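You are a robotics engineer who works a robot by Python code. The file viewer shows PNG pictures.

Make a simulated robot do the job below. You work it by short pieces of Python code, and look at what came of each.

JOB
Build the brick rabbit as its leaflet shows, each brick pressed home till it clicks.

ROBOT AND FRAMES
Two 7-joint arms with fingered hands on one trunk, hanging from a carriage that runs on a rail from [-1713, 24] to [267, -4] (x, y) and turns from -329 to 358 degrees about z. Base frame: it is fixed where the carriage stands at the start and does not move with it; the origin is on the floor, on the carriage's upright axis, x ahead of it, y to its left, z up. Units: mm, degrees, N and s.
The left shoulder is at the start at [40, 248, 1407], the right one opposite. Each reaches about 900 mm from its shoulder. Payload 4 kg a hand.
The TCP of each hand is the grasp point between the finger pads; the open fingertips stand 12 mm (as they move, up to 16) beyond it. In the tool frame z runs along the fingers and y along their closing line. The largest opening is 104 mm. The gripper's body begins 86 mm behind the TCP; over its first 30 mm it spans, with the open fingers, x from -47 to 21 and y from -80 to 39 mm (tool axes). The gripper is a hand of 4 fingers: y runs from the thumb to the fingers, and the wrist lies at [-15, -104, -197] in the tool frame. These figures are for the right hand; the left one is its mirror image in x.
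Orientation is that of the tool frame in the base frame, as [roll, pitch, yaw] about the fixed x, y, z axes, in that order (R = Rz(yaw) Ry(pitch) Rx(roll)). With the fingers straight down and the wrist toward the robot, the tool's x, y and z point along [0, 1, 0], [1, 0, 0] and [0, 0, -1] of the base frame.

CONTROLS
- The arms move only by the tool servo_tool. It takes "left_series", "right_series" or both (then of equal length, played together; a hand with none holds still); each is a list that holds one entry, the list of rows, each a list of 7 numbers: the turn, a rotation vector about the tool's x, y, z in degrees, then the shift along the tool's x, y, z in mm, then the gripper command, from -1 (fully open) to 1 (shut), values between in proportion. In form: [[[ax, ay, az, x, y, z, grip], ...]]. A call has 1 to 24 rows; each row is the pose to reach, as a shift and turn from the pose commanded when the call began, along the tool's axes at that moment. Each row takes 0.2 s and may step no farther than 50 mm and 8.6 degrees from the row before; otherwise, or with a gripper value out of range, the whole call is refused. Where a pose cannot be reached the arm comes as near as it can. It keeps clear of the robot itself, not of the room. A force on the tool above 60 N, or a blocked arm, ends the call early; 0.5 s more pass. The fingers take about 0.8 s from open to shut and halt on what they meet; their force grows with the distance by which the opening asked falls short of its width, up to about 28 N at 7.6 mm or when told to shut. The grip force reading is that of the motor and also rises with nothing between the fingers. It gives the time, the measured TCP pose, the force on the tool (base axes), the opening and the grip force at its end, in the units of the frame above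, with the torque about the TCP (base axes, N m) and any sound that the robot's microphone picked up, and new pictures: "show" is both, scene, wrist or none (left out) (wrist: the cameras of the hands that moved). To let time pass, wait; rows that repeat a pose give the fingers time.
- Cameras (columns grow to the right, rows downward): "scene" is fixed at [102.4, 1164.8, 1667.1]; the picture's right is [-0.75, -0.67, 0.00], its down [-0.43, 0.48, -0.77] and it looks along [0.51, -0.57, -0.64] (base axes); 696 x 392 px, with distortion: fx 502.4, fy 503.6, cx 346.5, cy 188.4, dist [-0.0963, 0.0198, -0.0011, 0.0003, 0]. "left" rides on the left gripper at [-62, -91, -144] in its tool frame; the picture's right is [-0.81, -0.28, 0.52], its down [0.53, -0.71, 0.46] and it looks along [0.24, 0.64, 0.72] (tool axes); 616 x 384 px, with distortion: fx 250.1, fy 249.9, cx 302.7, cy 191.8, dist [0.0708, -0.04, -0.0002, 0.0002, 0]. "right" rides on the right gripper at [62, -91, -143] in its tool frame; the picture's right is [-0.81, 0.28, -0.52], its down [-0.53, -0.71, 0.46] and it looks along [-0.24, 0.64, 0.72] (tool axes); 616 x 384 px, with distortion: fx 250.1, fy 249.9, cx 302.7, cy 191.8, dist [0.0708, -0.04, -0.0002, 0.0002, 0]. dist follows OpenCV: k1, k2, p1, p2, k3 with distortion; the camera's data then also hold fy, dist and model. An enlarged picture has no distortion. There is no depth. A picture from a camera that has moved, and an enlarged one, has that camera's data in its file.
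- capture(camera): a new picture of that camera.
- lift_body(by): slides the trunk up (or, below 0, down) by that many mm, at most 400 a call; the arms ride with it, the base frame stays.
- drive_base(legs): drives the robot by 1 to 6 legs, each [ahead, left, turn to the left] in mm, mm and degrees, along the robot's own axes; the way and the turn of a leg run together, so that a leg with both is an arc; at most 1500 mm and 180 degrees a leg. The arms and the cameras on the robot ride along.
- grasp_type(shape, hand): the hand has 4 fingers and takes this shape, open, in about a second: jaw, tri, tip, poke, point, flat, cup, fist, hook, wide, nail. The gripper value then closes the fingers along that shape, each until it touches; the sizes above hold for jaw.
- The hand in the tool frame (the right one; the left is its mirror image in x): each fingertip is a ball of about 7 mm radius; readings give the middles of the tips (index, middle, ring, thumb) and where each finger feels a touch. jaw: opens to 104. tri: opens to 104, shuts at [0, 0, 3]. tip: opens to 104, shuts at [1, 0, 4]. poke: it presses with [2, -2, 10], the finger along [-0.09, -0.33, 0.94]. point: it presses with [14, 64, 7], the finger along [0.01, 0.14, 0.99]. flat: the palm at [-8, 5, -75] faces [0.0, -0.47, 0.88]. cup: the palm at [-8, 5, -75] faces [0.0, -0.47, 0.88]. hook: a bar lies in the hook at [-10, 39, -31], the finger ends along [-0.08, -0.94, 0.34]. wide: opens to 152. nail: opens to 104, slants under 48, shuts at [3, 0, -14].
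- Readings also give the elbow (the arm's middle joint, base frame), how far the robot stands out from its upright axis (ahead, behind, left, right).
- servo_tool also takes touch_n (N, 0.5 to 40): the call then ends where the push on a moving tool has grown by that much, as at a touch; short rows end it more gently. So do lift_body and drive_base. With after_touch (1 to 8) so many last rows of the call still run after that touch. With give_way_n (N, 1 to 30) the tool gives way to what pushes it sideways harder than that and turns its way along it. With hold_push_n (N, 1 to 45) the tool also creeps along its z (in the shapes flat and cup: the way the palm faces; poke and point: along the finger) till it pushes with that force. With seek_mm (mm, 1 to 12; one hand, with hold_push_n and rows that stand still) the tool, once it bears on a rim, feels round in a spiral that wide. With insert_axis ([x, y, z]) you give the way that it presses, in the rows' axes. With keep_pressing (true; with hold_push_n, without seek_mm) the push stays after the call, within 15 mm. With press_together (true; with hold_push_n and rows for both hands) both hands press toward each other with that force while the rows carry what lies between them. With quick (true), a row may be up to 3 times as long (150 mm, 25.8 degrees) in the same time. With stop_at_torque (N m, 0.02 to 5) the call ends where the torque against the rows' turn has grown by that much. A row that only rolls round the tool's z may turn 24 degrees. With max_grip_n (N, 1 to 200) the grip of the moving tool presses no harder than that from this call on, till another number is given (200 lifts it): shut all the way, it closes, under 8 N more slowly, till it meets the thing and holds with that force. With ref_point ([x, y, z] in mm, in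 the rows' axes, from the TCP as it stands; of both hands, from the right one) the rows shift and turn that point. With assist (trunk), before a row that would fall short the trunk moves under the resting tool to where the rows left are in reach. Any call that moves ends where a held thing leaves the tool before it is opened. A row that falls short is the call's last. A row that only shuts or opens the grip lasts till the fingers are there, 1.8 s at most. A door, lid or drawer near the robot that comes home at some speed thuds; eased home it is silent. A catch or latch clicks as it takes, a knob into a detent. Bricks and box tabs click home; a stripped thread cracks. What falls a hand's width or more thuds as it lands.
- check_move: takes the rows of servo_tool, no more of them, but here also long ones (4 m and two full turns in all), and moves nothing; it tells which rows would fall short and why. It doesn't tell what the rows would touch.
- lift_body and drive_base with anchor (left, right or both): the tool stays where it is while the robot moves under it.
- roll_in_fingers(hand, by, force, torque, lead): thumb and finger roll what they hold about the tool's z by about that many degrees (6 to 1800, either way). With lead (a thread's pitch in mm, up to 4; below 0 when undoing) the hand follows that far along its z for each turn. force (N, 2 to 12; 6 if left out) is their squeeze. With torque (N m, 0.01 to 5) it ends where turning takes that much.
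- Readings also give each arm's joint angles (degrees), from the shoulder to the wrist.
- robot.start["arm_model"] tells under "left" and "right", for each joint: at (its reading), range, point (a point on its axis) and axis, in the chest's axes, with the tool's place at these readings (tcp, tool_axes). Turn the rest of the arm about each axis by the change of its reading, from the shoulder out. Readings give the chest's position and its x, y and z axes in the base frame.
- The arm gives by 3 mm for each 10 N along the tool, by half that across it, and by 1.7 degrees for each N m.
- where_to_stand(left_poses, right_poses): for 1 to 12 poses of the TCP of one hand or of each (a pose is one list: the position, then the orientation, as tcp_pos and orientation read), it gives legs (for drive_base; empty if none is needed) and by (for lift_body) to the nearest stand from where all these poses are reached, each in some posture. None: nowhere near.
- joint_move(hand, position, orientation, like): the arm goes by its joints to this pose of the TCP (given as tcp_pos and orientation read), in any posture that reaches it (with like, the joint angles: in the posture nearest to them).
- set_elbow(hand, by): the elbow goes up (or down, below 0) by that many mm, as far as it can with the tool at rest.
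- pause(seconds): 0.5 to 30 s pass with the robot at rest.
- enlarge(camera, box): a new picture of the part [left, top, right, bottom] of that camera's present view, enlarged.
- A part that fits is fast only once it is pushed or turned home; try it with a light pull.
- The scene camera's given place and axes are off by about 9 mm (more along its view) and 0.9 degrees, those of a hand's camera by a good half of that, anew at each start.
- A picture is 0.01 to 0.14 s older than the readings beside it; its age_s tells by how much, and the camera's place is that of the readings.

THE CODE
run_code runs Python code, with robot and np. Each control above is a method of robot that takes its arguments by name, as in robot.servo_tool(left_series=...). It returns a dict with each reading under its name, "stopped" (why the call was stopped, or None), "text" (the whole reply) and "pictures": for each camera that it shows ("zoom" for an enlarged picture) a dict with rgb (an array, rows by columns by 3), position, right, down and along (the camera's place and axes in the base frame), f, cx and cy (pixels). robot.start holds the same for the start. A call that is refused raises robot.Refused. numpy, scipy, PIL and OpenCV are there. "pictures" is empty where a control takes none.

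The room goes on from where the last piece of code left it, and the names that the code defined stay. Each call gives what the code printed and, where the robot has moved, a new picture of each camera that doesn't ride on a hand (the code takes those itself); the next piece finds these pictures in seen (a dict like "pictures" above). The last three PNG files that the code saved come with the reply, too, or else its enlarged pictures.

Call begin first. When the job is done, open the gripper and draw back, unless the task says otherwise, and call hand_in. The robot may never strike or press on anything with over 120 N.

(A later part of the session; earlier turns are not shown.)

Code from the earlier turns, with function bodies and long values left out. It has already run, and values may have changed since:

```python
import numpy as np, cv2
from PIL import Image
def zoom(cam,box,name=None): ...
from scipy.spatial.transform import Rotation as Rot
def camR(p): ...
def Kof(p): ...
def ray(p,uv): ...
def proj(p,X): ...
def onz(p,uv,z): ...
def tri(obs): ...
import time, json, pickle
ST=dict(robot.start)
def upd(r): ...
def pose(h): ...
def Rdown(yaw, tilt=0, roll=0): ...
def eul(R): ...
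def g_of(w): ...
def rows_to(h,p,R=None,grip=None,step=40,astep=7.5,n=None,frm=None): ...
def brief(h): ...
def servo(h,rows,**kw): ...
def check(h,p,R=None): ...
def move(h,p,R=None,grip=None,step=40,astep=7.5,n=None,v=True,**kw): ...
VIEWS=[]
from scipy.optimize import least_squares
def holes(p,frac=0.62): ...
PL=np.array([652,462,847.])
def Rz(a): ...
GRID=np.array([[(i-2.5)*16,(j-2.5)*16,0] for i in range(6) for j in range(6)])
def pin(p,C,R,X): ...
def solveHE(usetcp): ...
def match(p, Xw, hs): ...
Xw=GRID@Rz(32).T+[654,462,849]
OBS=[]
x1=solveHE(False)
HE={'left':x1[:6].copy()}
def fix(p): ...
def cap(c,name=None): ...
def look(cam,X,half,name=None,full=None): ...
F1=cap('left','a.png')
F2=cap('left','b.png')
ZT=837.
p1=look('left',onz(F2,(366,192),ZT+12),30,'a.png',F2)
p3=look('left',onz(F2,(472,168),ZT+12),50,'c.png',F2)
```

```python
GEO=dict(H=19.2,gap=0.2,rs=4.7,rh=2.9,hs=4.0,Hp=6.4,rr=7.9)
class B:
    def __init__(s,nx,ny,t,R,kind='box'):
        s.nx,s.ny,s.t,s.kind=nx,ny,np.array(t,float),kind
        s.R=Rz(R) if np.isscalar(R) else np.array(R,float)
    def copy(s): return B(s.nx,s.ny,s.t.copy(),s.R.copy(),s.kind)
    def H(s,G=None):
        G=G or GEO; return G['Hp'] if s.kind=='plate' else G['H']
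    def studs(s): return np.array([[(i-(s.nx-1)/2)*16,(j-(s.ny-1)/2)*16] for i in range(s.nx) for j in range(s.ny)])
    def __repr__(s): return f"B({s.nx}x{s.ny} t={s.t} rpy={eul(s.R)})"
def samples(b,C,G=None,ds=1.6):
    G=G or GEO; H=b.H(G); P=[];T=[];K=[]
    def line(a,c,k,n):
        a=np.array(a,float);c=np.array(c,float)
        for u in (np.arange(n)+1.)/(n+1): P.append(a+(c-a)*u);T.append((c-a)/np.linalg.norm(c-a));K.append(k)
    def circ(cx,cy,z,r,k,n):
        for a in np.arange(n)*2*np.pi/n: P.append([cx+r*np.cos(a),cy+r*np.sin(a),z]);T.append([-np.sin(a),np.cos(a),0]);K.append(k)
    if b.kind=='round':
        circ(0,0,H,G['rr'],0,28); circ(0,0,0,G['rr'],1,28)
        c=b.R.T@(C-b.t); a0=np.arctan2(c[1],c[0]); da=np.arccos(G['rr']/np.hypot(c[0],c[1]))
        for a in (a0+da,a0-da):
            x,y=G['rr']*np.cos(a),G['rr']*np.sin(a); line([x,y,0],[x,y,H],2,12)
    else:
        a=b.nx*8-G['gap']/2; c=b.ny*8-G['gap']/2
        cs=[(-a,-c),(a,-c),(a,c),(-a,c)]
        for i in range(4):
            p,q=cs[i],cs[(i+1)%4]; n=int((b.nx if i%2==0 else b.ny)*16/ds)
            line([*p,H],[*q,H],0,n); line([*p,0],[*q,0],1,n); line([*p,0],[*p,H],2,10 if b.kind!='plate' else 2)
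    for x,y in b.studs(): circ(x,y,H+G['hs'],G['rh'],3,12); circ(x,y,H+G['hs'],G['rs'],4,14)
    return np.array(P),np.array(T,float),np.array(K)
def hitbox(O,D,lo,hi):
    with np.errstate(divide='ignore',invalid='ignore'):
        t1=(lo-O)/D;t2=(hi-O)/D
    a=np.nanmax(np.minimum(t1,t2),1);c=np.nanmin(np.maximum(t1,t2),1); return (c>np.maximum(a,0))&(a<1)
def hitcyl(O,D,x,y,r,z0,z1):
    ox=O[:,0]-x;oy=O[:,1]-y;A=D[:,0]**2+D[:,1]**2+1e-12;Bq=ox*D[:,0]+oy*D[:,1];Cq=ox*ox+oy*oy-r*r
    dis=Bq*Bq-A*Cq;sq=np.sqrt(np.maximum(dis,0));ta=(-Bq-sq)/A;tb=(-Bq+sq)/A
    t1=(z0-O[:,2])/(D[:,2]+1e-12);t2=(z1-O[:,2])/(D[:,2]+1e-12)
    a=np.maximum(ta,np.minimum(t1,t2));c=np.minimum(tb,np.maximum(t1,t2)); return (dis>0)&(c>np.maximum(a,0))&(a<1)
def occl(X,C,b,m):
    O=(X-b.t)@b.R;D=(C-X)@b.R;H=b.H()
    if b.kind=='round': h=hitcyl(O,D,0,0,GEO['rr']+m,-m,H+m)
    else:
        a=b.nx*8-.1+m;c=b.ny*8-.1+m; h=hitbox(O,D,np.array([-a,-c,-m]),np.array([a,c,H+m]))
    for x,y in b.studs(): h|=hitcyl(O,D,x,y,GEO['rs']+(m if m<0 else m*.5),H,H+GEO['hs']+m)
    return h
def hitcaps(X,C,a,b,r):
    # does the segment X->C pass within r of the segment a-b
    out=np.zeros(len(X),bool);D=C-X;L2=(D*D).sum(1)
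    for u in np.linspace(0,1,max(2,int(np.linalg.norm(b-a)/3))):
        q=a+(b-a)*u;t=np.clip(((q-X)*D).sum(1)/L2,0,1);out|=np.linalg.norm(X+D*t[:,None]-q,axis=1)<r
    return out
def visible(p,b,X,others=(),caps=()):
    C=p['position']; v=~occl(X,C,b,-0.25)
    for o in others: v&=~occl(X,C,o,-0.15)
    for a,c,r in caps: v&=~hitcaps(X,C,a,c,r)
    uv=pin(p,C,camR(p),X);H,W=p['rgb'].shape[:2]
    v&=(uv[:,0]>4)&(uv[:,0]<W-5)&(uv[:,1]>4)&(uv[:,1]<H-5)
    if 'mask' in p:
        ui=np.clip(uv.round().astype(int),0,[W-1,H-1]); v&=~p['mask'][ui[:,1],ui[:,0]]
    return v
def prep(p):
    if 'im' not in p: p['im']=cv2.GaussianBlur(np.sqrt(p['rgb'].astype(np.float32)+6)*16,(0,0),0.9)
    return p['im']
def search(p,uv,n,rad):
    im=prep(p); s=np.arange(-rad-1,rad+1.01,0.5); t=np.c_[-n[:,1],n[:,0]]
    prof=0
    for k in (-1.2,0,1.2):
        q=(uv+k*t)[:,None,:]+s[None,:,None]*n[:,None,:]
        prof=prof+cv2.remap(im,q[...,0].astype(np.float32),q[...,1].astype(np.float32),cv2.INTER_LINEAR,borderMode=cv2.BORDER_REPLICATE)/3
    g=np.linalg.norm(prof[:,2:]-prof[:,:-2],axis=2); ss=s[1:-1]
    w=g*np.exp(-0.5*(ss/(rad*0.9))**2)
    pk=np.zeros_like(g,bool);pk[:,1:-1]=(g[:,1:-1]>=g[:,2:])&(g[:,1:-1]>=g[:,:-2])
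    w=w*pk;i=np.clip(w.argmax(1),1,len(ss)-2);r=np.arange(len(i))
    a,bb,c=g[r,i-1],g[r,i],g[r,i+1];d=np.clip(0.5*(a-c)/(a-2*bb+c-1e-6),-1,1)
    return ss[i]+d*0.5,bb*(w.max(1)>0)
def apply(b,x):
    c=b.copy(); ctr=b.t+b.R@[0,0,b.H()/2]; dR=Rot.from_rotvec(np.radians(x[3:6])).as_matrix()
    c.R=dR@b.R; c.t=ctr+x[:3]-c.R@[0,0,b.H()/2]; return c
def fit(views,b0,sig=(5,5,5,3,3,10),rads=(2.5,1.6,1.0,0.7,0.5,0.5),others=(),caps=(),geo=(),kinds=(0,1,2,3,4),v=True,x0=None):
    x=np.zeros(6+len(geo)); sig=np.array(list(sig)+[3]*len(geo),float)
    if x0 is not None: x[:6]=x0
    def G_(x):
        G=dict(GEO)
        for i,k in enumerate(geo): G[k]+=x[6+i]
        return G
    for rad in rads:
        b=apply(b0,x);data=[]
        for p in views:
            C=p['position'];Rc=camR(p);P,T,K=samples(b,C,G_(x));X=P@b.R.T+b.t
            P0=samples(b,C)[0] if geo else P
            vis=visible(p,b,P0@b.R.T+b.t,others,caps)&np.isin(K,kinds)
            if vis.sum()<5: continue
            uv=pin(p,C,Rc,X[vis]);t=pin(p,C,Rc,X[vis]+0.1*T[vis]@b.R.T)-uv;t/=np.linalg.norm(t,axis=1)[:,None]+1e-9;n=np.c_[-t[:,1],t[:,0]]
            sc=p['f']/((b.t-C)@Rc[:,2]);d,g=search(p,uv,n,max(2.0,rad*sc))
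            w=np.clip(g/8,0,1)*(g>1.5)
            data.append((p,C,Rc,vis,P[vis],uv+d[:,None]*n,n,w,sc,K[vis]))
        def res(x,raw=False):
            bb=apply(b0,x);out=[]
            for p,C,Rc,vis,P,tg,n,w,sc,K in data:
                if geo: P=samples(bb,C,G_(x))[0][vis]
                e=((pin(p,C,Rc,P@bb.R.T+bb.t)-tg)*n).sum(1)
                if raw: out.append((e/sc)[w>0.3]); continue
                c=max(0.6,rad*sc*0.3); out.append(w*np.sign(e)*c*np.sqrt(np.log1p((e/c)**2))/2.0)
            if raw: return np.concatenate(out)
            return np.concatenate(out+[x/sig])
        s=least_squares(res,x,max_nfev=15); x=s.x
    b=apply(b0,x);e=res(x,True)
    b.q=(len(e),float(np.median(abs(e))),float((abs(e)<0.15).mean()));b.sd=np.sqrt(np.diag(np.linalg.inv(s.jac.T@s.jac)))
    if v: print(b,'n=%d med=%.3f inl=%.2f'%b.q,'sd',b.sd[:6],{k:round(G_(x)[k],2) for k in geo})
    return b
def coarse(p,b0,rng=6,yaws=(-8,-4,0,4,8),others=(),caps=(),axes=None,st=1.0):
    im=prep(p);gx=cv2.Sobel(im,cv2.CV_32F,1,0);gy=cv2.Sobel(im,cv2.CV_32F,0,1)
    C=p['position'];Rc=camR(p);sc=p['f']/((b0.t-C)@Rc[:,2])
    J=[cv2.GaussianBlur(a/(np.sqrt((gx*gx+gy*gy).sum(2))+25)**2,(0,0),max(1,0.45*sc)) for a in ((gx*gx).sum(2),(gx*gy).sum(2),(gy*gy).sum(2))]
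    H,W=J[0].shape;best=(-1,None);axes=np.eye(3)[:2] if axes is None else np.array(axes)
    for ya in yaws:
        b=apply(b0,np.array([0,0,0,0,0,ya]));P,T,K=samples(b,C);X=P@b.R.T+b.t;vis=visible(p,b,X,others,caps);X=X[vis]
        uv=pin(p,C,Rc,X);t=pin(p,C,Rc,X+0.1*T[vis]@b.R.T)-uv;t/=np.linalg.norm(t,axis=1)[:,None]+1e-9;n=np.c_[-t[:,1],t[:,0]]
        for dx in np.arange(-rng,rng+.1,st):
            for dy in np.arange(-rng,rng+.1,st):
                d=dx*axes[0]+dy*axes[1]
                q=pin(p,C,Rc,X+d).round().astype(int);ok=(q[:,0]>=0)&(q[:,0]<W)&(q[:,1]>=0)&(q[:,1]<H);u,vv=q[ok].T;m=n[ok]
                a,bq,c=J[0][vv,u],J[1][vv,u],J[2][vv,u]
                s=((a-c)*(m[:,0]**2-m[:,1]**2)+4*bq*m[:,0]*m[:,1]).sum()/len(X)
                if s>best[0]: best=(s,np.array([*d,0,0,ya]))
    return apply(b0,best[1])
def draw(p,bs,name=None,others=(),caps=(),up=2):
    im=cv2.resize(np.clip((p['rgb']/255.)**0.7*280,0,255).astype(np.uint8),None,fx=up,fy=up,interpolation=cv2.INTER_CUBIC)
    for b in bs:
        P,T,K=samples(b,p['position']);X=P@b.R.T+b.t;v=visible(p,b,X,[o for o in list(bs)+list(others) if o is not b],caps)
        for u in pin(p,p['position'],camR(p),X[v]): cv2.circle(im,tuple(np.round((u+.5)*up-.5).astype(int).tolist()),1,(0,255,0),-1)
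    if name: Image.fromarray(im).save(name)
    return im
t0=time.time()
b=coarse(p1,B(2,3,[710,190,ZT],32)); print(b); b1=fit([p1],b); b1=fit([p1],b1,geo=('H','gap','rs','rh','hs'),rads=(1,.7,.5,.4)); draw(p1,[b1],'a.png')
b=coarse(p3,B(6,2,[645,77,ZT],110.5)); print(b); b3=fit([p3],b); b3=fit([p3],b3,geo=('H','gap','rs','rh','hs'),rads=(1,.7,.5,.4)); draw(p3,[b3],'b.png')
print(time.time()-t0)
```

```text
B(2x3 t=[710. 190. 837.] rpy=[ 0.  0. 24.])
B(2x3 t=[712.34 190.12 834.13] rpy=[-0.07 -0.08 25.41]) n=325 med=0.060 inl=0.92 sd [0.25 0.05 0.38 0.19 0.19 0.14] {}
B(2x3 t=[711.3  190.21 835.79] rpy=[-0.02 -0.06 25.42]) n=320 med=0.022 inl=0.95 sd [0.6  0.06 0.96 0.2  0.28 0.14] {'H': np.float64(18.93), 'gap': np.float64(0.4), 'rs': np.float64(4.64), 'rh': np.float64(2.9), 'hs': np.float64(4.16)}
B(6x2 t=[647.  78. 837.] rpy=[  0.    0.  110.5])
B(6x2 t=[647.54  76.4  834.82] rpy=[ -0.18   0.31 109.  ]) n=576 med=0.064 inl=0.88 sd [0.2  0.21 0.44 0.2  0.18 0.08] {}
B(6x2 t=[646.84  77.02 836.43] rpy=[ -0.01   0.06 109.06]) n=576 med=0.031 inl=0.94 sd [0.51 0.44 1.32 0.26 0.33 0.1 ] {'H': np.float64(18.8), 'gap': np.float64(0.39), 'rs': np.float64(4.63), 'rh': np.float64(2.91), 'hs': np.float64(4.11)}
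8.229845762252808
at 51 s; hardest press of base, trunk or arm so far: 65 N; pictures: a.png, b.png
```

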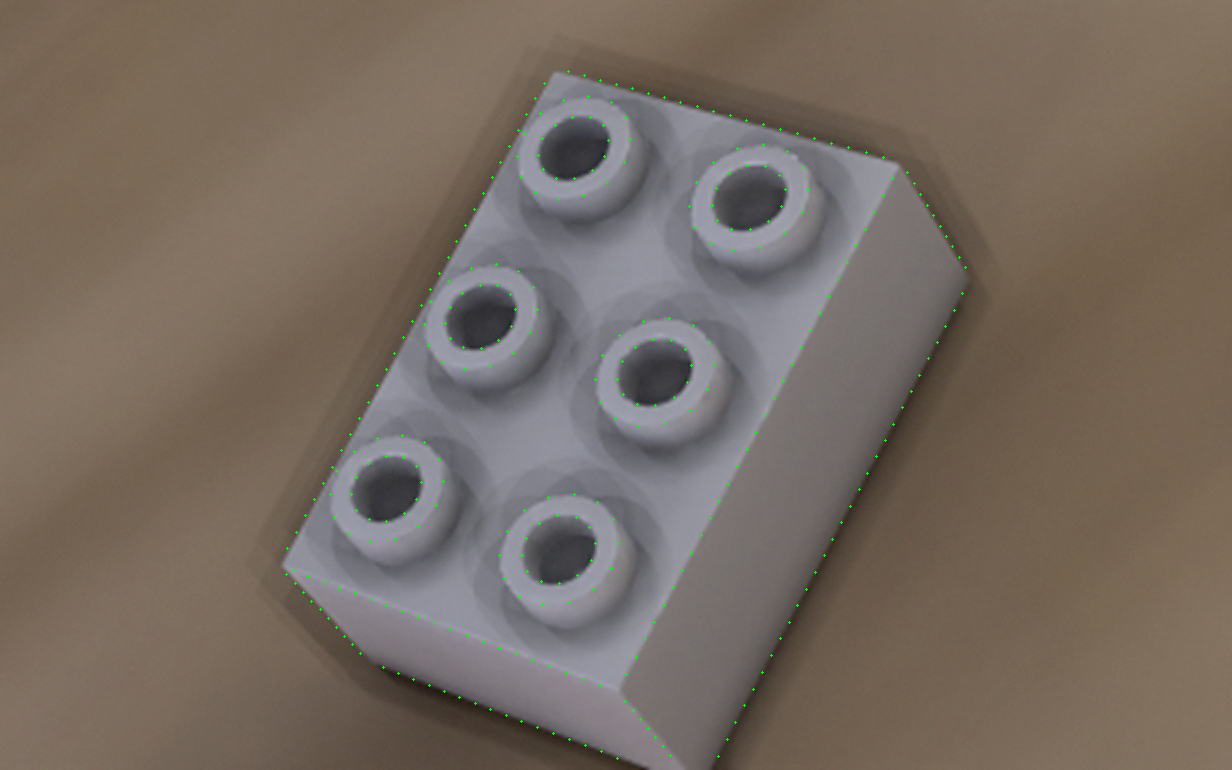

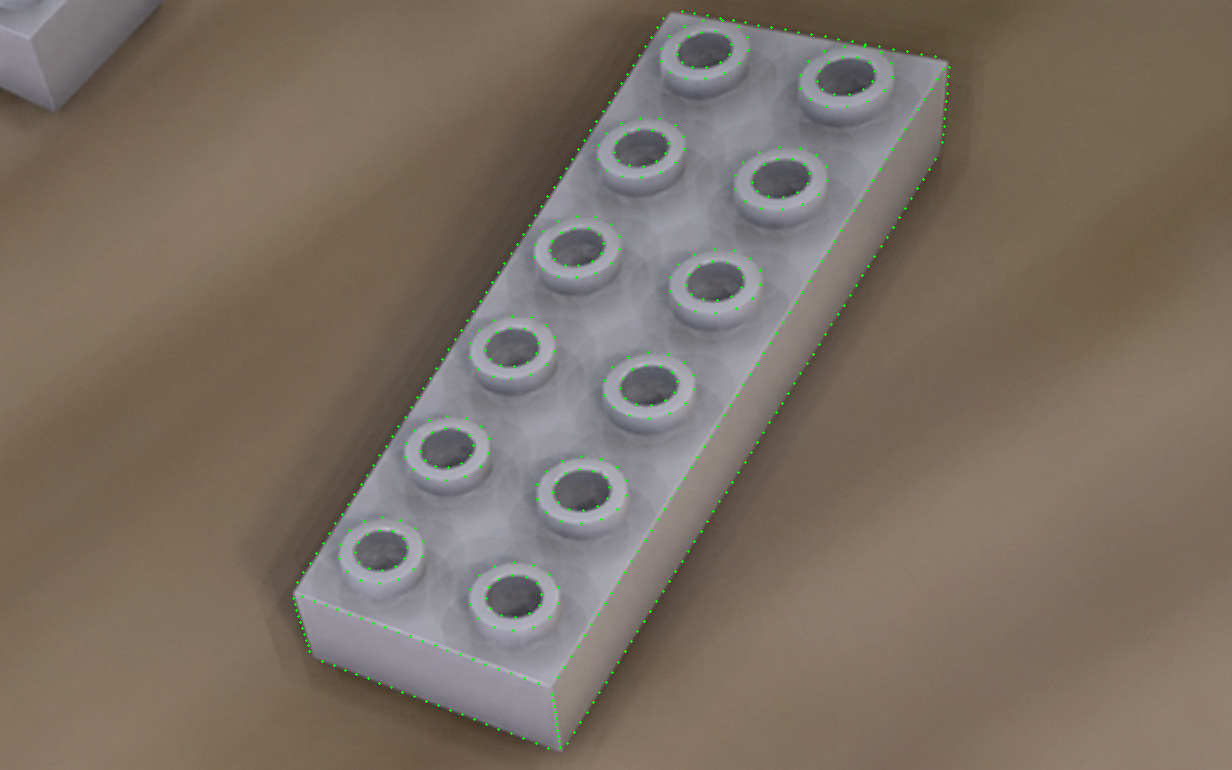

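```python
GEO.update(gap=0.4,rs=4.65,hs=4.15,H=19.1)
for p in VIEWS: p['cam']='left'
VF=[fix(p) for p in VIEWS]
for p in (VF[2],VF[9]):
    pl=coarse(p,B(6,6,[660.3,470.7,837],32.1,'plate'),rng=3,yaws=(0,)); pl=fit([p],pl); pl=fit([p],pl,geo=('Hp','gap','hs'),rads=(1.5,1,.6,.4))
draw(p,[pl],'a.png')
r=move('left',[540,520,950],Rdown(10))
r=upd(robot.grasp_type(shape='tri',hand='left')); print(r['text'])
r=servo('left',[[0,0,0,0,0,0,g_of(32)]]); print(r['text'])
cap('left','b.png'); zoom('scene',[330,130,480,240],'c.png')
```

```text
B(6x6 t=[660.43 469.71 837.48] rpy=[-0.06  0.22 32.02]) n=1227 med=0.052 inl=0.85 sd [0.07 0.05 0.19 0.19 0.18 0.05] {}
B(6x6 t=[660.42 469.71 838.89] rpy=[-0.05  0.28 32.02]) n=1229 med=0.047 inl=0.92 sd [0.08 0.06 0.55 0.19 0.18 0.05] {'Hp': np.float64(5.03), 'gap': np.float64(0.3), 'hs': np.float64(4.08)}
B(6x6 t=[660.58 470.6  835.73] rpy=[-0.1   0.12 32.15]) n=1263 med=0.060 inl=0.80 sd [0.15 0.09 0.21 0.1  0.11 0.06] {}
B(6x6 t=[660.52 470.65 836.61] rpy=[-0.12  0.14 32.14]) n=1264 med=0.050 inl=0.89 sd [0.2  0.1  0.39 0.1  0.12 0.06] {'Hp': np.float64(5.43), 'gap': np.float64(0.34), 'hs': np.float64(4.33)}
left t=53.1 p=[542.3, 519.8, 950.5] o=[179.9, -0.1, 99.9] F=[0.2, -1.3, 0.5] T=[0.02, -0.02, 0.01] w=103.8 gf=0.1 stop=None err [ 2.3 -0.2  0.5]
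time_s: 54.0
left_tcp_pos: [542.3, 519.4, 950.8]
left_orientation: [179.9, 0.0, 99.9]
left_wrist_force: [-0.1, -0.2, -0.3]
left_ft_torque: [0.0, 0.05, 0.02]
left_gripper_width: 102.3
left_gripper_force: 0.0
left_shape: tri
left_fingertips: [[-8.4, 58.3, 2.8], [9.0, 58.7, 4.2], [25.8, -6.7, -52.1], [0.6, -60.2, 1.8]]
left_joint angles: [-38.5, 34.0, 25.5, 108.0, 41.7, -44.0, 0.4]
left_elbow: [100.4, 438.1, 1225.7]
right_tcp_pos: [759.4, 23.9, 1409.0]
right_orientation: [145.1, -0.3, 90.7]
right_wrist_force: [0.4, -0.3, 0.1]
right_ft_torque: [0.0, 0.0, 0.07]
right_gripper_width: 103.5
right_gripper_force: 0.0
right_shape: jaw
right_fingertips: [[6.4, 57.6, 3.1], [-11.6, 59.1, 4.4], [-27.8, 59.3, 0.5], [0.1, -59.7, 2.7]]
right_joint angles: [55.5, 5.0, -49.9, 114.8, -8.8, -99.7, 47.9]
right_elbow: [519.1, -257.0, 1278.6]
trunk travel left (down, up): [-569.0, 194.0]
robot x, y, heading: [199.8, -4.7, 0.1]
stands out: [618.0, 163.0, 572.0, 331.0]
chest position: [201.2, -2.8, 1446.8]
chest axes: [[1.0, -0.0019, 0.0], [0.0019, 1.0, 0.0], [0.0, 0.0, 1.0]]
hardest press of base, trunk or arm so far: 65 N
stops so far: 1
time_s: 55.7
left_tcp_pos: [542.3, 519.4, 950.8]
left_orientation: [179.9, 0.0, 99.9]
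left_wrist_force: [0.6, -0.1, 0.2]
left_mean force: [-0.02, -0.05, 0.07]
left_ft_torque: [0.01, 0.03, 0.02]
left_gripper_width: 32.6
left_gripper_force: 0.1
left_shape: tri
left_fingertips: [[-9.2, 22.0, 3.6], [8.3, 22.1, 3.5], [25.1, -6.9, -56.1], [-0.2, -22.1, 3.0]]
left_joint angles: [-38.5, 34.0, 25.5, 108.0, 41.7, -44.0, 0.4]
left_elbow: [100.4, 438.1, 1225.7]
right_tcp_pos: [759.4, 23.9, 1409.0]
right_orientation: [145.1, -0.3, 90.7]
right_wrist_force: [0.0, 0.5, 0.8]
right_mean force: [-0.03, -0.24, 0.01]
right_ft_torque: [-0.01, -0.02, -0.01]
right_gripper_width: 103.5
right_gripper_force: 0.1
right_shape: jaw
right_fingertips: [[6.4, 57.6, 3.1], [-11.6, 59.1, 4.4], [-27.8, 59.3, 0.5], [0.1, -59.7, 2.7]]
right_joint angles: [55.5, 5.0, -49.9, 114.8, -8.8, -99.7, 47.9]
right_elbow: [519.1, -257.0, 1278.6]
left joints allow a turn about the tool's z of: [190.0, -240.0]
trunk travel left (down, up): [-569.0, 194.0]
robot x, y, heading: [199.8, -4.7, 0.1]
stands out: [618.0, 163.0, 572.0, 331.0]
chest position: [201.2, -2.8, 1446.8]
chest axes: [[1.0, -0.0019, 0.0], [0.0019, 1.0, 0.0], [0.0, 0.0, 1.0]]
hardest press of base, trunk or arm so far: 65 N
stops so far: 1
at 56 s; hardest press of base, trunk or arm so far: 65 N; pictures: scene, a.png, b.png, c.png
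```

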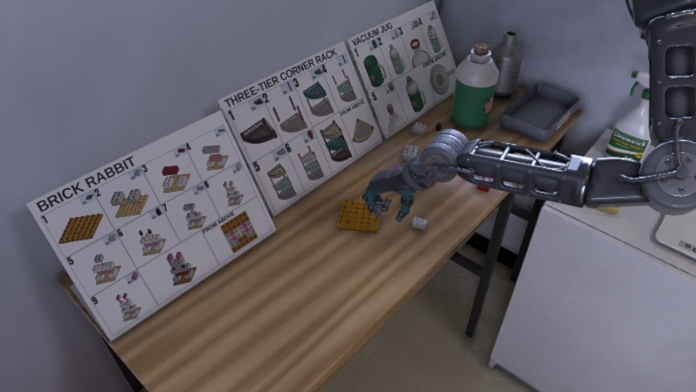

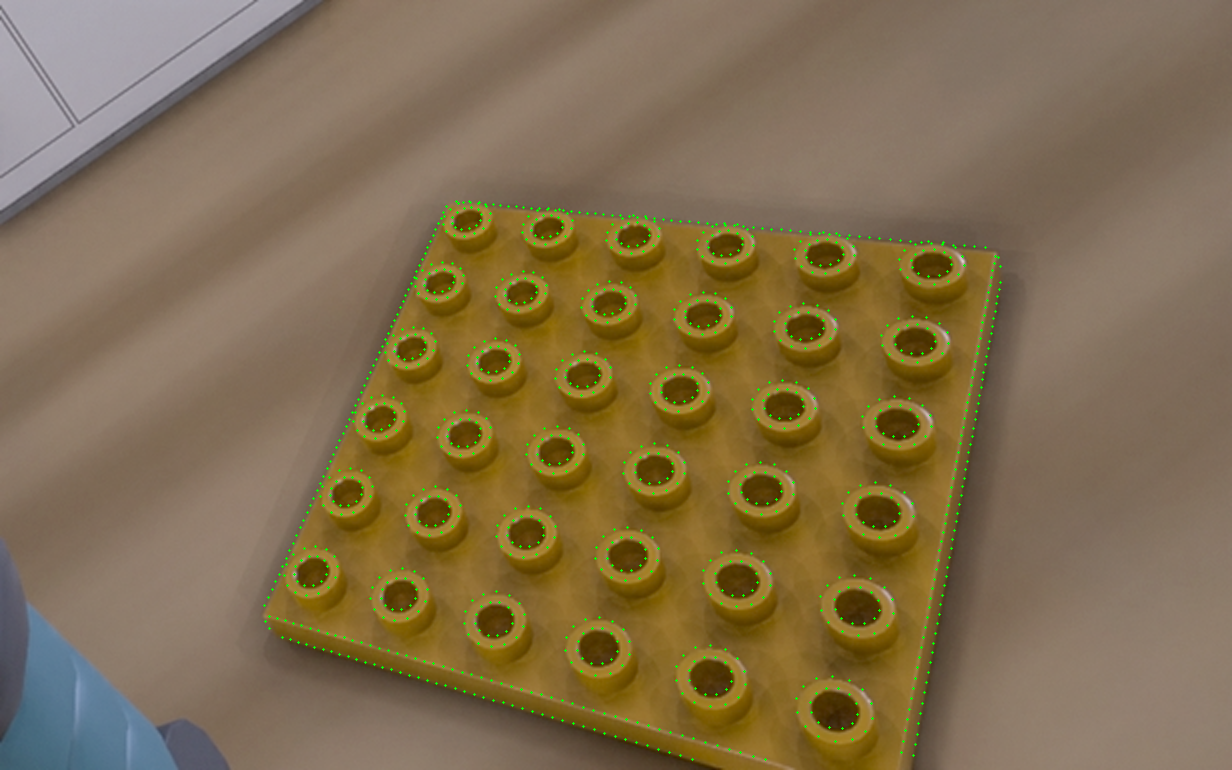

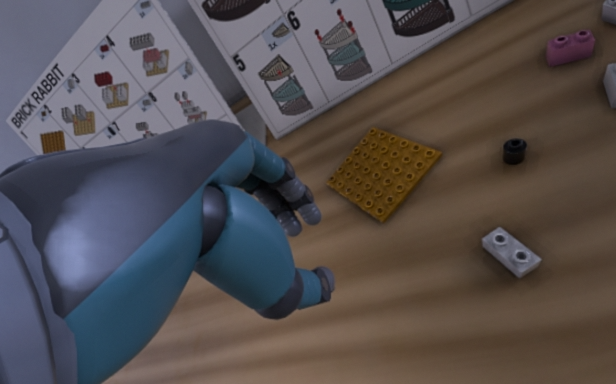

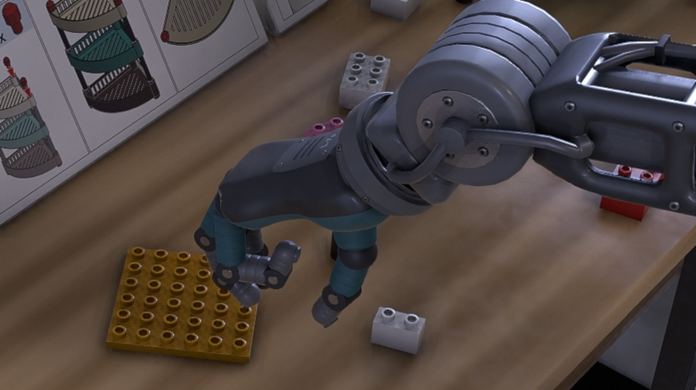

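```python
GEO.update(Hp=5.0)
def tips(h='left'):
    t,R=pose(h); return np.array(ST[h+'_fingertips'])@R.T+t
def drawtips(p,im,h='left',up=2):
    for X in tips(h):
        u=pin(p,p['position'],camR(p),X[None])[0]; r=7*p['f']/((X-p['position'])@p['along'])
        cv2.circle(im,tuple(np.round(u*up).astype(int).tolist()),int(r*up),(255,0,0),1)
    return im
p=look('left',pose('left')[0],45); im=drawtips(p,draw(p,[])); Image.fromarray(im).save('a.png')
r=move('left',[530,560,862],Rdown(10))
r=move('left',[530,560,838],Rdown(10),step=2,touch_n=1.5); print(r['text'][:700]); print(tips())
zoom('scene',[330,190,420,280],'b.png')
```

```text
left t=56.8 p=[530.8, 559.1, 861.8] o=[179.9, 0.0, 99.9] F=[-0.1, 0.1, 0.5] T=[0.0, 0.04, 0.02] w=31.8 gf=0.1 stop=None err [ 0.8 -0.9 -0.2]
left t=59.2 p=[530.7, 560.9, 846.7] o=[179.9, 0.0, 99.9] F=[0.5, 0.2, 0.0] T=[-0.02, 0.01, -0.02] w=32.2 gf=0.1 stop=stopped in row 9 (left hand): the force on the tool changed by as much as was asked; the commanded pose now lies on the row's line, as far along as the tool got err [0.7 0.9 8.7]
STOPPED stopped in row 9 (left hand): the force on the tool changed by as much as was asked; the commanded pose now lies on the row's line, as far along as the tool got
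time_s: 59.2
left_tcp_pos: [530.7, 560.9, 846.7]
left_orientation: [179.9, 0.0, 99.9]
left_wrist_force: [0.5, 0.2, 0.0]
left_ft_torque: [-0.02, 0.01, -0.02]
left_gripper_width: 32.2
left_gripper_force: 0.1
left_shape: tri
left_fingertips: [[-9.3, 23.4, 4.2], [8.6, 23.0, 4.2], [25.1, -7.4, -55.0], [-0.2, -24.1, 2.9]]
left_touch: [-, -, -, [-3.4, -27.0, 12.4]]
left_joint angles: [-31.0, 36.7, 15.3, 84.5, 53.1, -28.3, -13.7]
left_elbow: [134.7, 445.6, 1217.1]
right_tcp_pos: [759.4, 23.9, 1408.9]
right_orientation: [145.1, -0.3, 90.7]
right_wrist_force: [0.3, -1.0, -0.6]
right_ft_torque: [0.01, 0.01, 0.01]
right_gripper_width: 103.5
right_gripper_force: 0.0
right_shape: jaw
right_fingertips: [[6
[[555.36 555.76 842.54]
 [551.89 573.33 842.54]
 [519.   584.34 901.69]
 [507.   556.56 843.76]]
at 59 s; hardest press of base, trunk or arm so far: 65 N; pictures: scene, a.png, b.png
```

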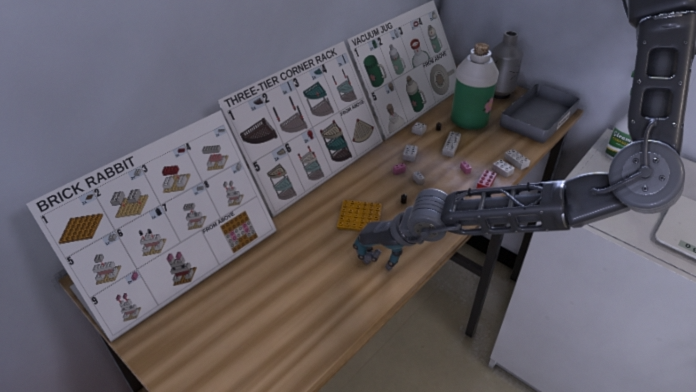

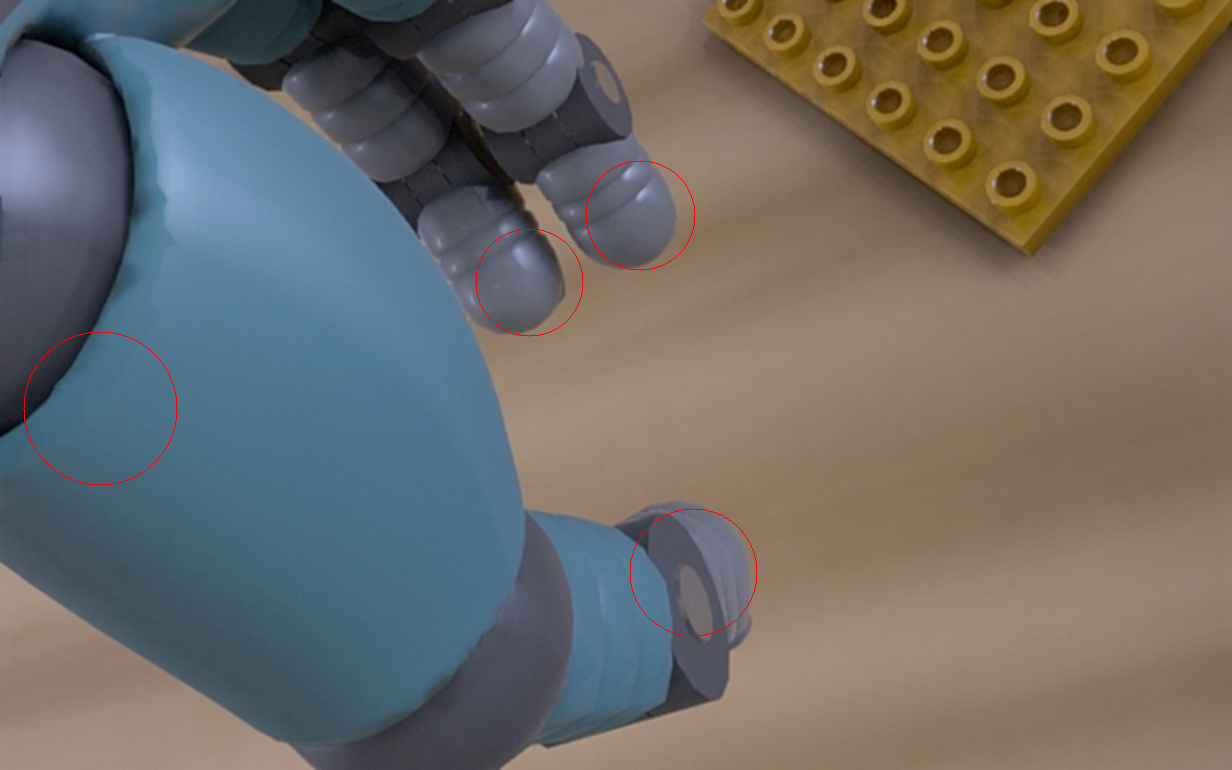

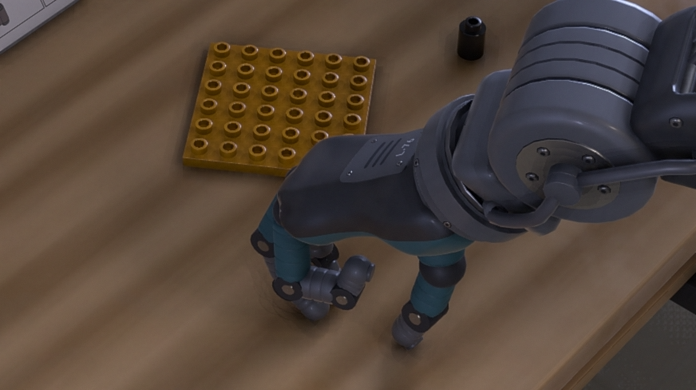

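```python
pt=p
r=move('left',[530,560,930],Rdown(10))
def res(x):
    out=[]
    for p,(idx,uv,Rcp,tc) in zip(VIEWS,OBS):
        C=p['position'];Rc=camR(p)
        C=C+Rc@x[:3]; Rc=Rc@Rot.from_rotvec(np.radians(x[3:6])).as_matrix()
        out+=list(C+Rc@tc-x[6:9]); out+=list(3*np.degrees(Rot.from_matrix(Rc@Rcp@Rz(x[9]).T).as_rotvec()))
    out.append((x[8]-844.5)*5)
    return np.array(out)
s=least_squares(res,[0,0,0,0,0,0,*PL,32]); print(s.x, s.fun.std()); HE['left']=s.x[:6].copy()
# mean nominal mount
Cs=[];Rs=[]
for p in VIEWS:
    t,R=p['tcp'];Cs.append(R.T@(p['position']-t));Rs.append(R.T@camR(p))
print(np.mean(Cs,0),np.std(Cs,0)); Rm=Rot.from_matrix(np.array(Rs)).mean(); print(np.degrees((Rm.inv()*Rot.from_matrix(np.array(Rs))).as_rotvec()).std(0))
MC=np.mean(Cs,0)+Rm.as_matrix()@HE['left'][:3]; MR=Rm.as_matrix()@Rot.from_rotvec(np.radians(HE['left'][3:])).as_matrix(); print(MC,MR)
def toolview(p):
    q={k:v for k,v in p.items()}; q['position']=MC; q['right'],q['down'],q['along']=MR.T; return q
q=toolview(pt); im=draw(q,[])
for X in np.array([[-8.9,22.6,3.8],[8.6,22.6,3.9],[0,-23,2.8]]):
    u=pin(q,MC,MR,X[None])[0]; rr=7*q['f']/((X-MC)@MR[:,2]); cv2.circle(im,tuple(np.round(u*2).astype(int).tolist()),int(rr*2),(255,0,0),1)
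Image.fromarray(im).save('a.png')
```

```text
left t=60.2 p=[527.8, 559.9, 929.1] o=[-179.7, 0.0, 100.0] F=[0.0, -0.7, -0.5] T=[0.01, 0.0, 0.01] w=31.6 gf=0.1 stop=None err [-2.2 -0.1 -0.9]
[ -3.5   -2.92  11.68  -0.33  -0.49   0.02 660.3  470.55 844.56  32.17] 0.5333294721504181
[ -62.94  -90.4  -143.66] [0.76 0.76 0.91]
[0.06 0.08 0.08]
[ -58.81  -79.82 -138.33] [[-0.81  0.53  0.25]
 [-0.27 -0.72  0.64]
 [ 0.52  0.45  0.72]]
at 60 s; hardest press of base, trunk or arm so far: 65 N; pictures: scene, a.png
```

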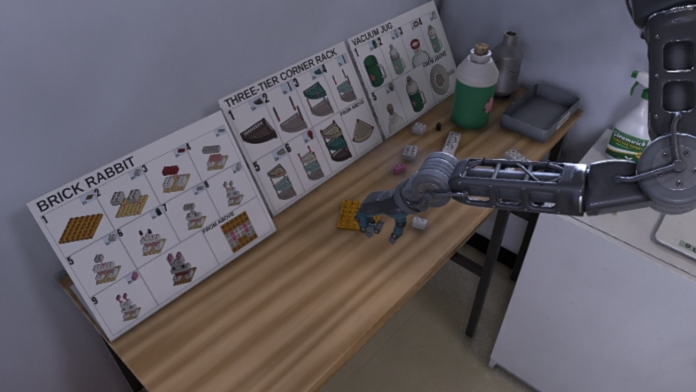

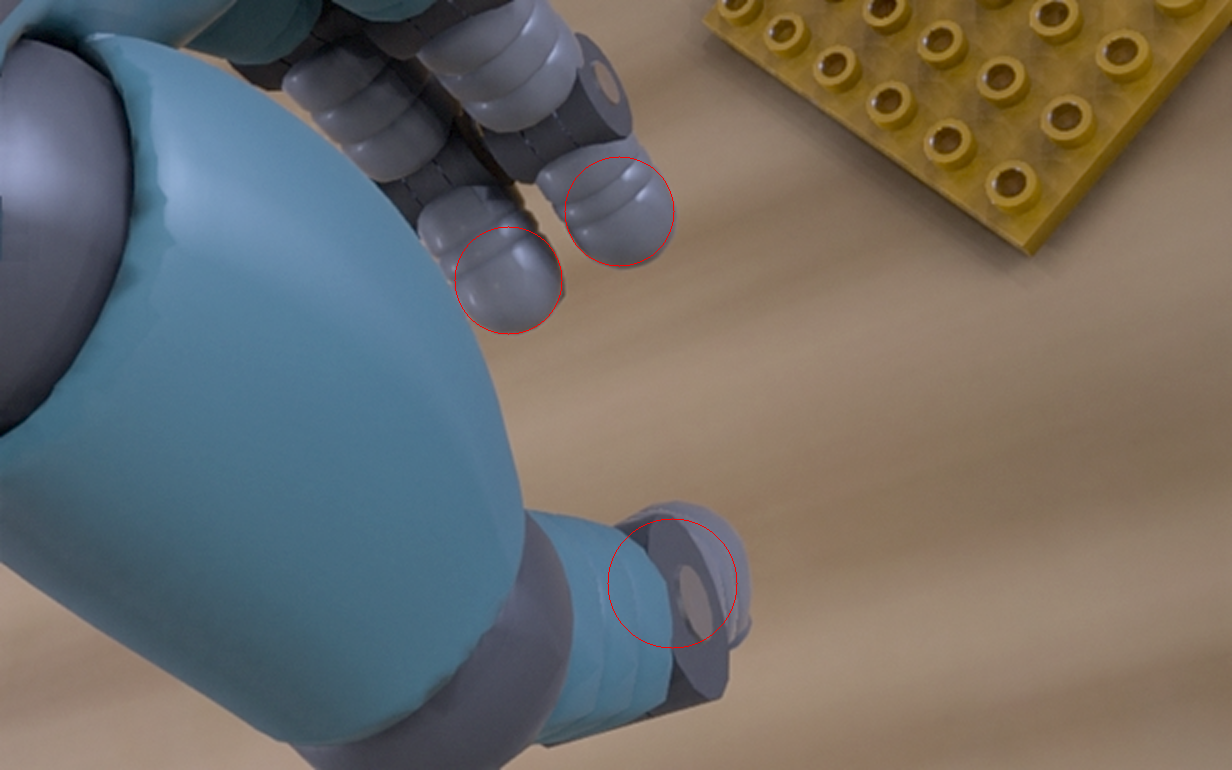

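```python
ZT=835.3
def locate(b0,full=None,name=None,rng=7,yaws=(-12,-8,-4,0,4,8,12),half=None,v=True):
    half=half or (max(b0.nx,b0.ny)*7+16)
    p=look('left',b0.t+[0,0,12],half,None,full)
    b=coarse(p,b0,rng=rng,yaws=yaws if b0.kind!='round' else (0,))
    b=fit([p],b,sig=(5,5,0.3,.1,.1,10 if b0.kind!='round' else .1),v=v)
    if name: draw(p,[b],name,up=1)
    b.view=p
    return b
def mosaic(ims,name,w=616,cols=2):
    ims=[cv2.resize(i,(w,int(w*384/616)),interpolation=cv2.INTER_AREA) for i in ims]
    while len(ims)%cols: ims.append(np.zeros_like(ims[0]))
    Image.fromarray(np.vstack([np.hstack(ims[i:i+cols]) for i in range(0,len(ims),cols)])).save(name)
BR={}
r=move('left',[590,440,990],Rdown(0)); F=cap('left')
ims=[]
for n,b0 in [('k1',B(1,1,[613,358,ZT],0,'round')),('w12b',B(2,1,[532,402,ZT],17)),('w12a',B(2,1,[628,263,ZT],-24)),('pinkA',B(2,1,[688,264,ZT],67))]:
    BR[n]=locate(b0,F); ims.append(draw(BR[n].view,[BR[n]],up=1))
mosaic(ims,'a.png')
r=move('left',[560,220,1020],Rdown(-10)); print(ST['left_elbow'],ST['left_joint angles']); F=cap('left','c.png')
ims=[]
for n,b0 in [('w23a',B(2,3,[711,190,ZT],25.4)),('w22',B(2,2,[758,74,ZT],-3)),('k2',B(1,1,[725,24,ZT],0,'round')),('w26',B(6,2,[647,77,ZT],109)),('pinkB',B(2,1,[559,146,ZT],-33)),('red',B(4,2,[489,158,ZT],100))]:
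    BR[n]=locate(b0,F); ims.append(draw(BR[n].view,[BR[n]],up=1))
mosaic(ims,'b.png')
```

```text
left t=61.5 p=[591.9, 439.6, 991.0] o=[-179.9, -0.2, 90.0] F=[-0.5, -0.7, 0.7] T=[-0.02, 0.01, -0.01] w=31.6 gf=0.0 stop=None err [ 1.9 -0.4  1. ]
B(1x1 t=[611.31 358.45 835.12] rpy=[ 0.   -0.02 -0.  ]) n=93 med=0.108 inl=0.63 sd [0.12 0.05 0.29 0.1  0.1  0.1 ] {}
B(2x1 t=[532.46 403.9  835.22] rpy=[ 0.01 -0.   19.13]) n=172 med=0.087 inl=0.78 sd [0.04 0.04 0.28 0.09 0.09 0.21] {}
B(2x1 t=[630.92 266.13 835.06] rpy=[ -0.04  -0.   -25.06]) n=167 med=0.072 inl=0.85 sd [0.13 0.12 0.28 0.09 0.1  0.19] {}
B(2x1 t=[691.48 267.64 835.03] rpy=[-0.03  0.03 69.21]) n=171 med=0.073 inl=0.75 sd [0.18 0.13 0.28 0.1  0.1  0.3 ] {}
left t=63.2 p=[562.8, 220.6, 1023.0] o=[179.9, 0.0, 80.2] F=[-0.3, -0.8, -0.1] T=[-0.04, 0.04, 0.03] w=31.6 gf=0.0 stop=None err [2.8 0.6 3. ]
[138.7, 387.2, 1172.1] [-26.6, 26.8, -7.7, 134.8, 10.7, -66.1, 15.7]
B(2x3 t=[710.   190.55 834.98] rpy=[-0.01 -0.   25.53]) n=333 med=0.050 inl=0.79 sd [0.2  0.04 0.26 0.09 0.09 0.15] {}
B(2x2 t=[760.7   73.67 834.92] rpy=[-0.02  0.01  7.84]) n=248 med=0.063 inl=0.70 sd [0.26 0.1  0.27 0.09 0.09 0.2 ] {}
B(1x1 t=[723.13  26.79 835.25] rpy=[ 0.03 -0.03 -0.  ]) n=89 med=0.209 inl=0.38 sd [0.25 0.16 0.3  0.1  0.1  0.1 ] {}
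B(6x2 t=[646.23  77.36 834.98] rpy=[ -0.04  -0.03 109.19]) n=579 med=0.046 inl=0.85 sd [0.14 0.09 0.24 0.09 0.09 0.08] {}
B(2x1 t=[559.49 146.23 835.2 ] rpy=[ -0.01  -0.01 -30.24]) n=172 med=0.029 inl=0.88 sd [0.09 0.04 0.28 0.09 0.09 0.18] {}
B(4x2 t=[489.02 159.67 835.32] rpy=[ -0.     0.   101.01]) n=349 med=0.063 inl=0.87 sd [0.04 0.05 0.25 0.1  0.1  0.09] {}
at 63 s; hardest press of base, trunk or arm so far: 65 N; pictures: scene, a.png, c.png, b.png
```

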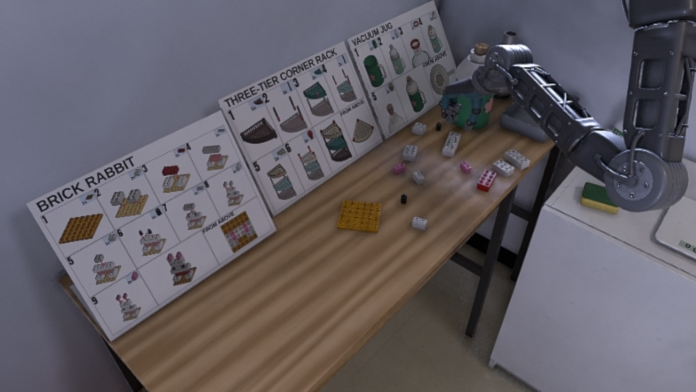

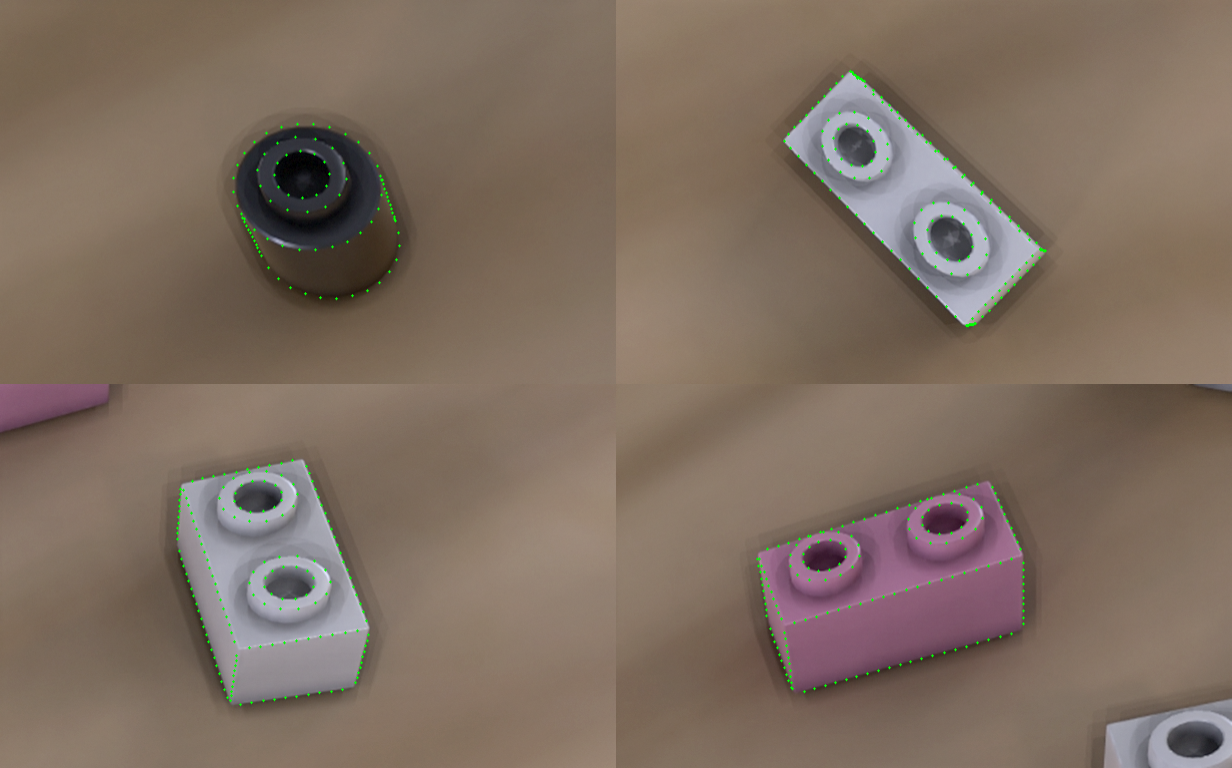

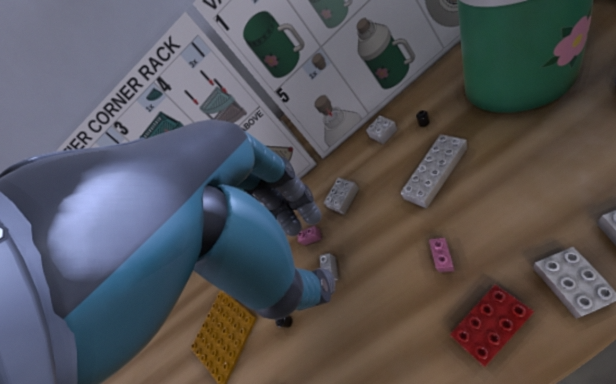

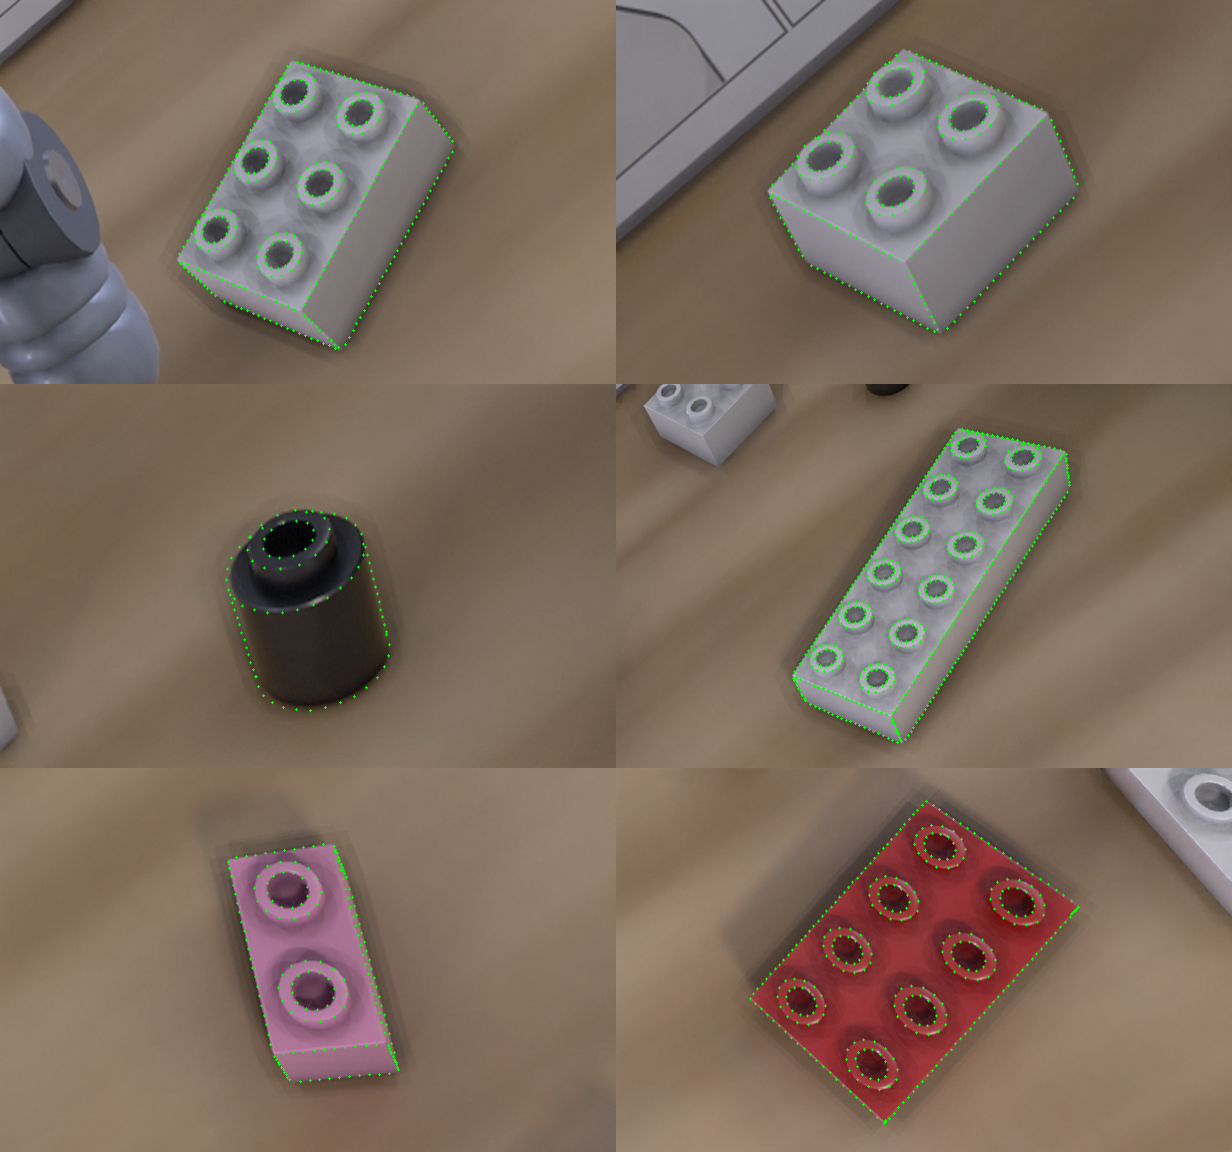

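```python
k=fit([BR['k1'].view,],BR['k1'],sig=(5,5,.3,.1,.1,.1),geo=('rr','H'),rads=(1,.7,.5))
k=fit([BR['k2'].view,],BR['k2'],sig=(5,5,.3,.1,.1,.1),geo=('rr','H'),rads=(1,.7,.5))
for n in ['w12b','w12a','w23a','w22','w26','red']: fit([BR[n].view],BR[n],rads=(.7,.5,.5),geo=('H','hs','gap'))
A=onz(F,(555,255),ZT+19);Bq=onz(F,(597,307),ZT+19); print((A+Bq)/2,np.degrees(np.arctan2(*(A-Bq)[[1,0]])))
r=move('left',[540,160,1020],Rdown(-10)); print(ST['left_elbow'],ST['left_joint angles']); F=cap('left','c.png')
```

```text
B(1x1 t=[611.27 358.43 835.13] rpy=[-0.01 -0.01 -0.  ]) n=93 med=0.051 inl=0.84 sd [0.16 0.06 0.3  0.09 0.1  0.1 ] {'rr': np.float64(7.73), 'H': np.float64(18.92)}
B(1x1 t=[723.09  26.6  835.24] rpy=[ 0.03 -0.02 -0.  ]) n=91 med=0.074 inl=0.73 sd [0.26 0.16 0.3  0.1  0.1  0.1 ] {'rr': np.float64(7.49), 'H': np.float64(19.11)}
B(2x1 t=[532.57 404.07 833.1 ] rpy=[ 0.19  0.01 19.15]) n=172 med=0.072 inl=0.76 sd [0.12 0.15 2.97 0.38 0.32 0.2 ] {'H': np.float64(19.5), 'hs': np.float64(4.32), 'gap': np.float64(0.27)}
B(2x1 t=[631.44 265.59 833.88] rpy=[ -0.17  -0.17 -24.87]) n=168 med=0.032 inl=0.92 sd [1.1  1.08 2.95 0.51 0.56 0.22] {'H': np.float64(19.07), 'hs': np.float64(4.19), 'gap': np.float64(0.44)}
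B(2x3 t=[710.33 190.58 834.79] rpy=[-0.01 -0.07 25.54]) n=333 med=0.029 inl=0.91 sd [0.77 0.07 1.07 0.24 0.3  0.18] {'H': np.float64(18.86), 'hs': np.float64(4.15), 'gap': np.float64(0.46)}
B(2x2 t=[761.76  73.28 833.98] rpy=[-0.14 -0.1   7.88]) n=248 med=0.036 inl=0.93 sd [1.36 0.48 1.55 0.21 0.28 0.19] {'H': np.float64(18.91), 'hs': np.float64(4.17), 'gap': np.float64(0.45)}
B(6x2 t=[646.61  77.11 834.61] rpy=[ -0.05   0.04 109.15]) n=581 med=0.028 inl=0.93 sd [0.55 0.31 1.2  0.27 0.42 0.14] {'H': np.float64(18.77), 'hs': np.float64(4.13), 'gap': np.float64(0.34)}
B(4x2 t=[488.74 160.01 836.74] rpy=[  0.46  -0.97 101.02]) n=392 med=0.052 inl=0.91 sd [0.1  0.2  2.71 0.95 0.31 0.08] {'H': np.float64(19.6), 'hs': np.float64(2.58), 'gap': np.float64(0.64)}
[481.32  83.45 854.3 ] -15.195472380729171
left t=64.2 p=[539.5, 160.4, 1016.8] o=[180.0, 0.1, 80.2] F=[-0.4, 0.5, 0.0] T=[-0.01, -0.02, 0.0] w=31.6 gf=0.1 stop=None err [-0.5  0.4 -3.2]
[126.9, 352.6, 1161.0] [-27.3, 20.7, -17.6, 136.5, -2.0, -68.3, 18.9]
at 64 s; hardest press of base, trunk or arm so far: 65 N; pictures: scene, c.png
```

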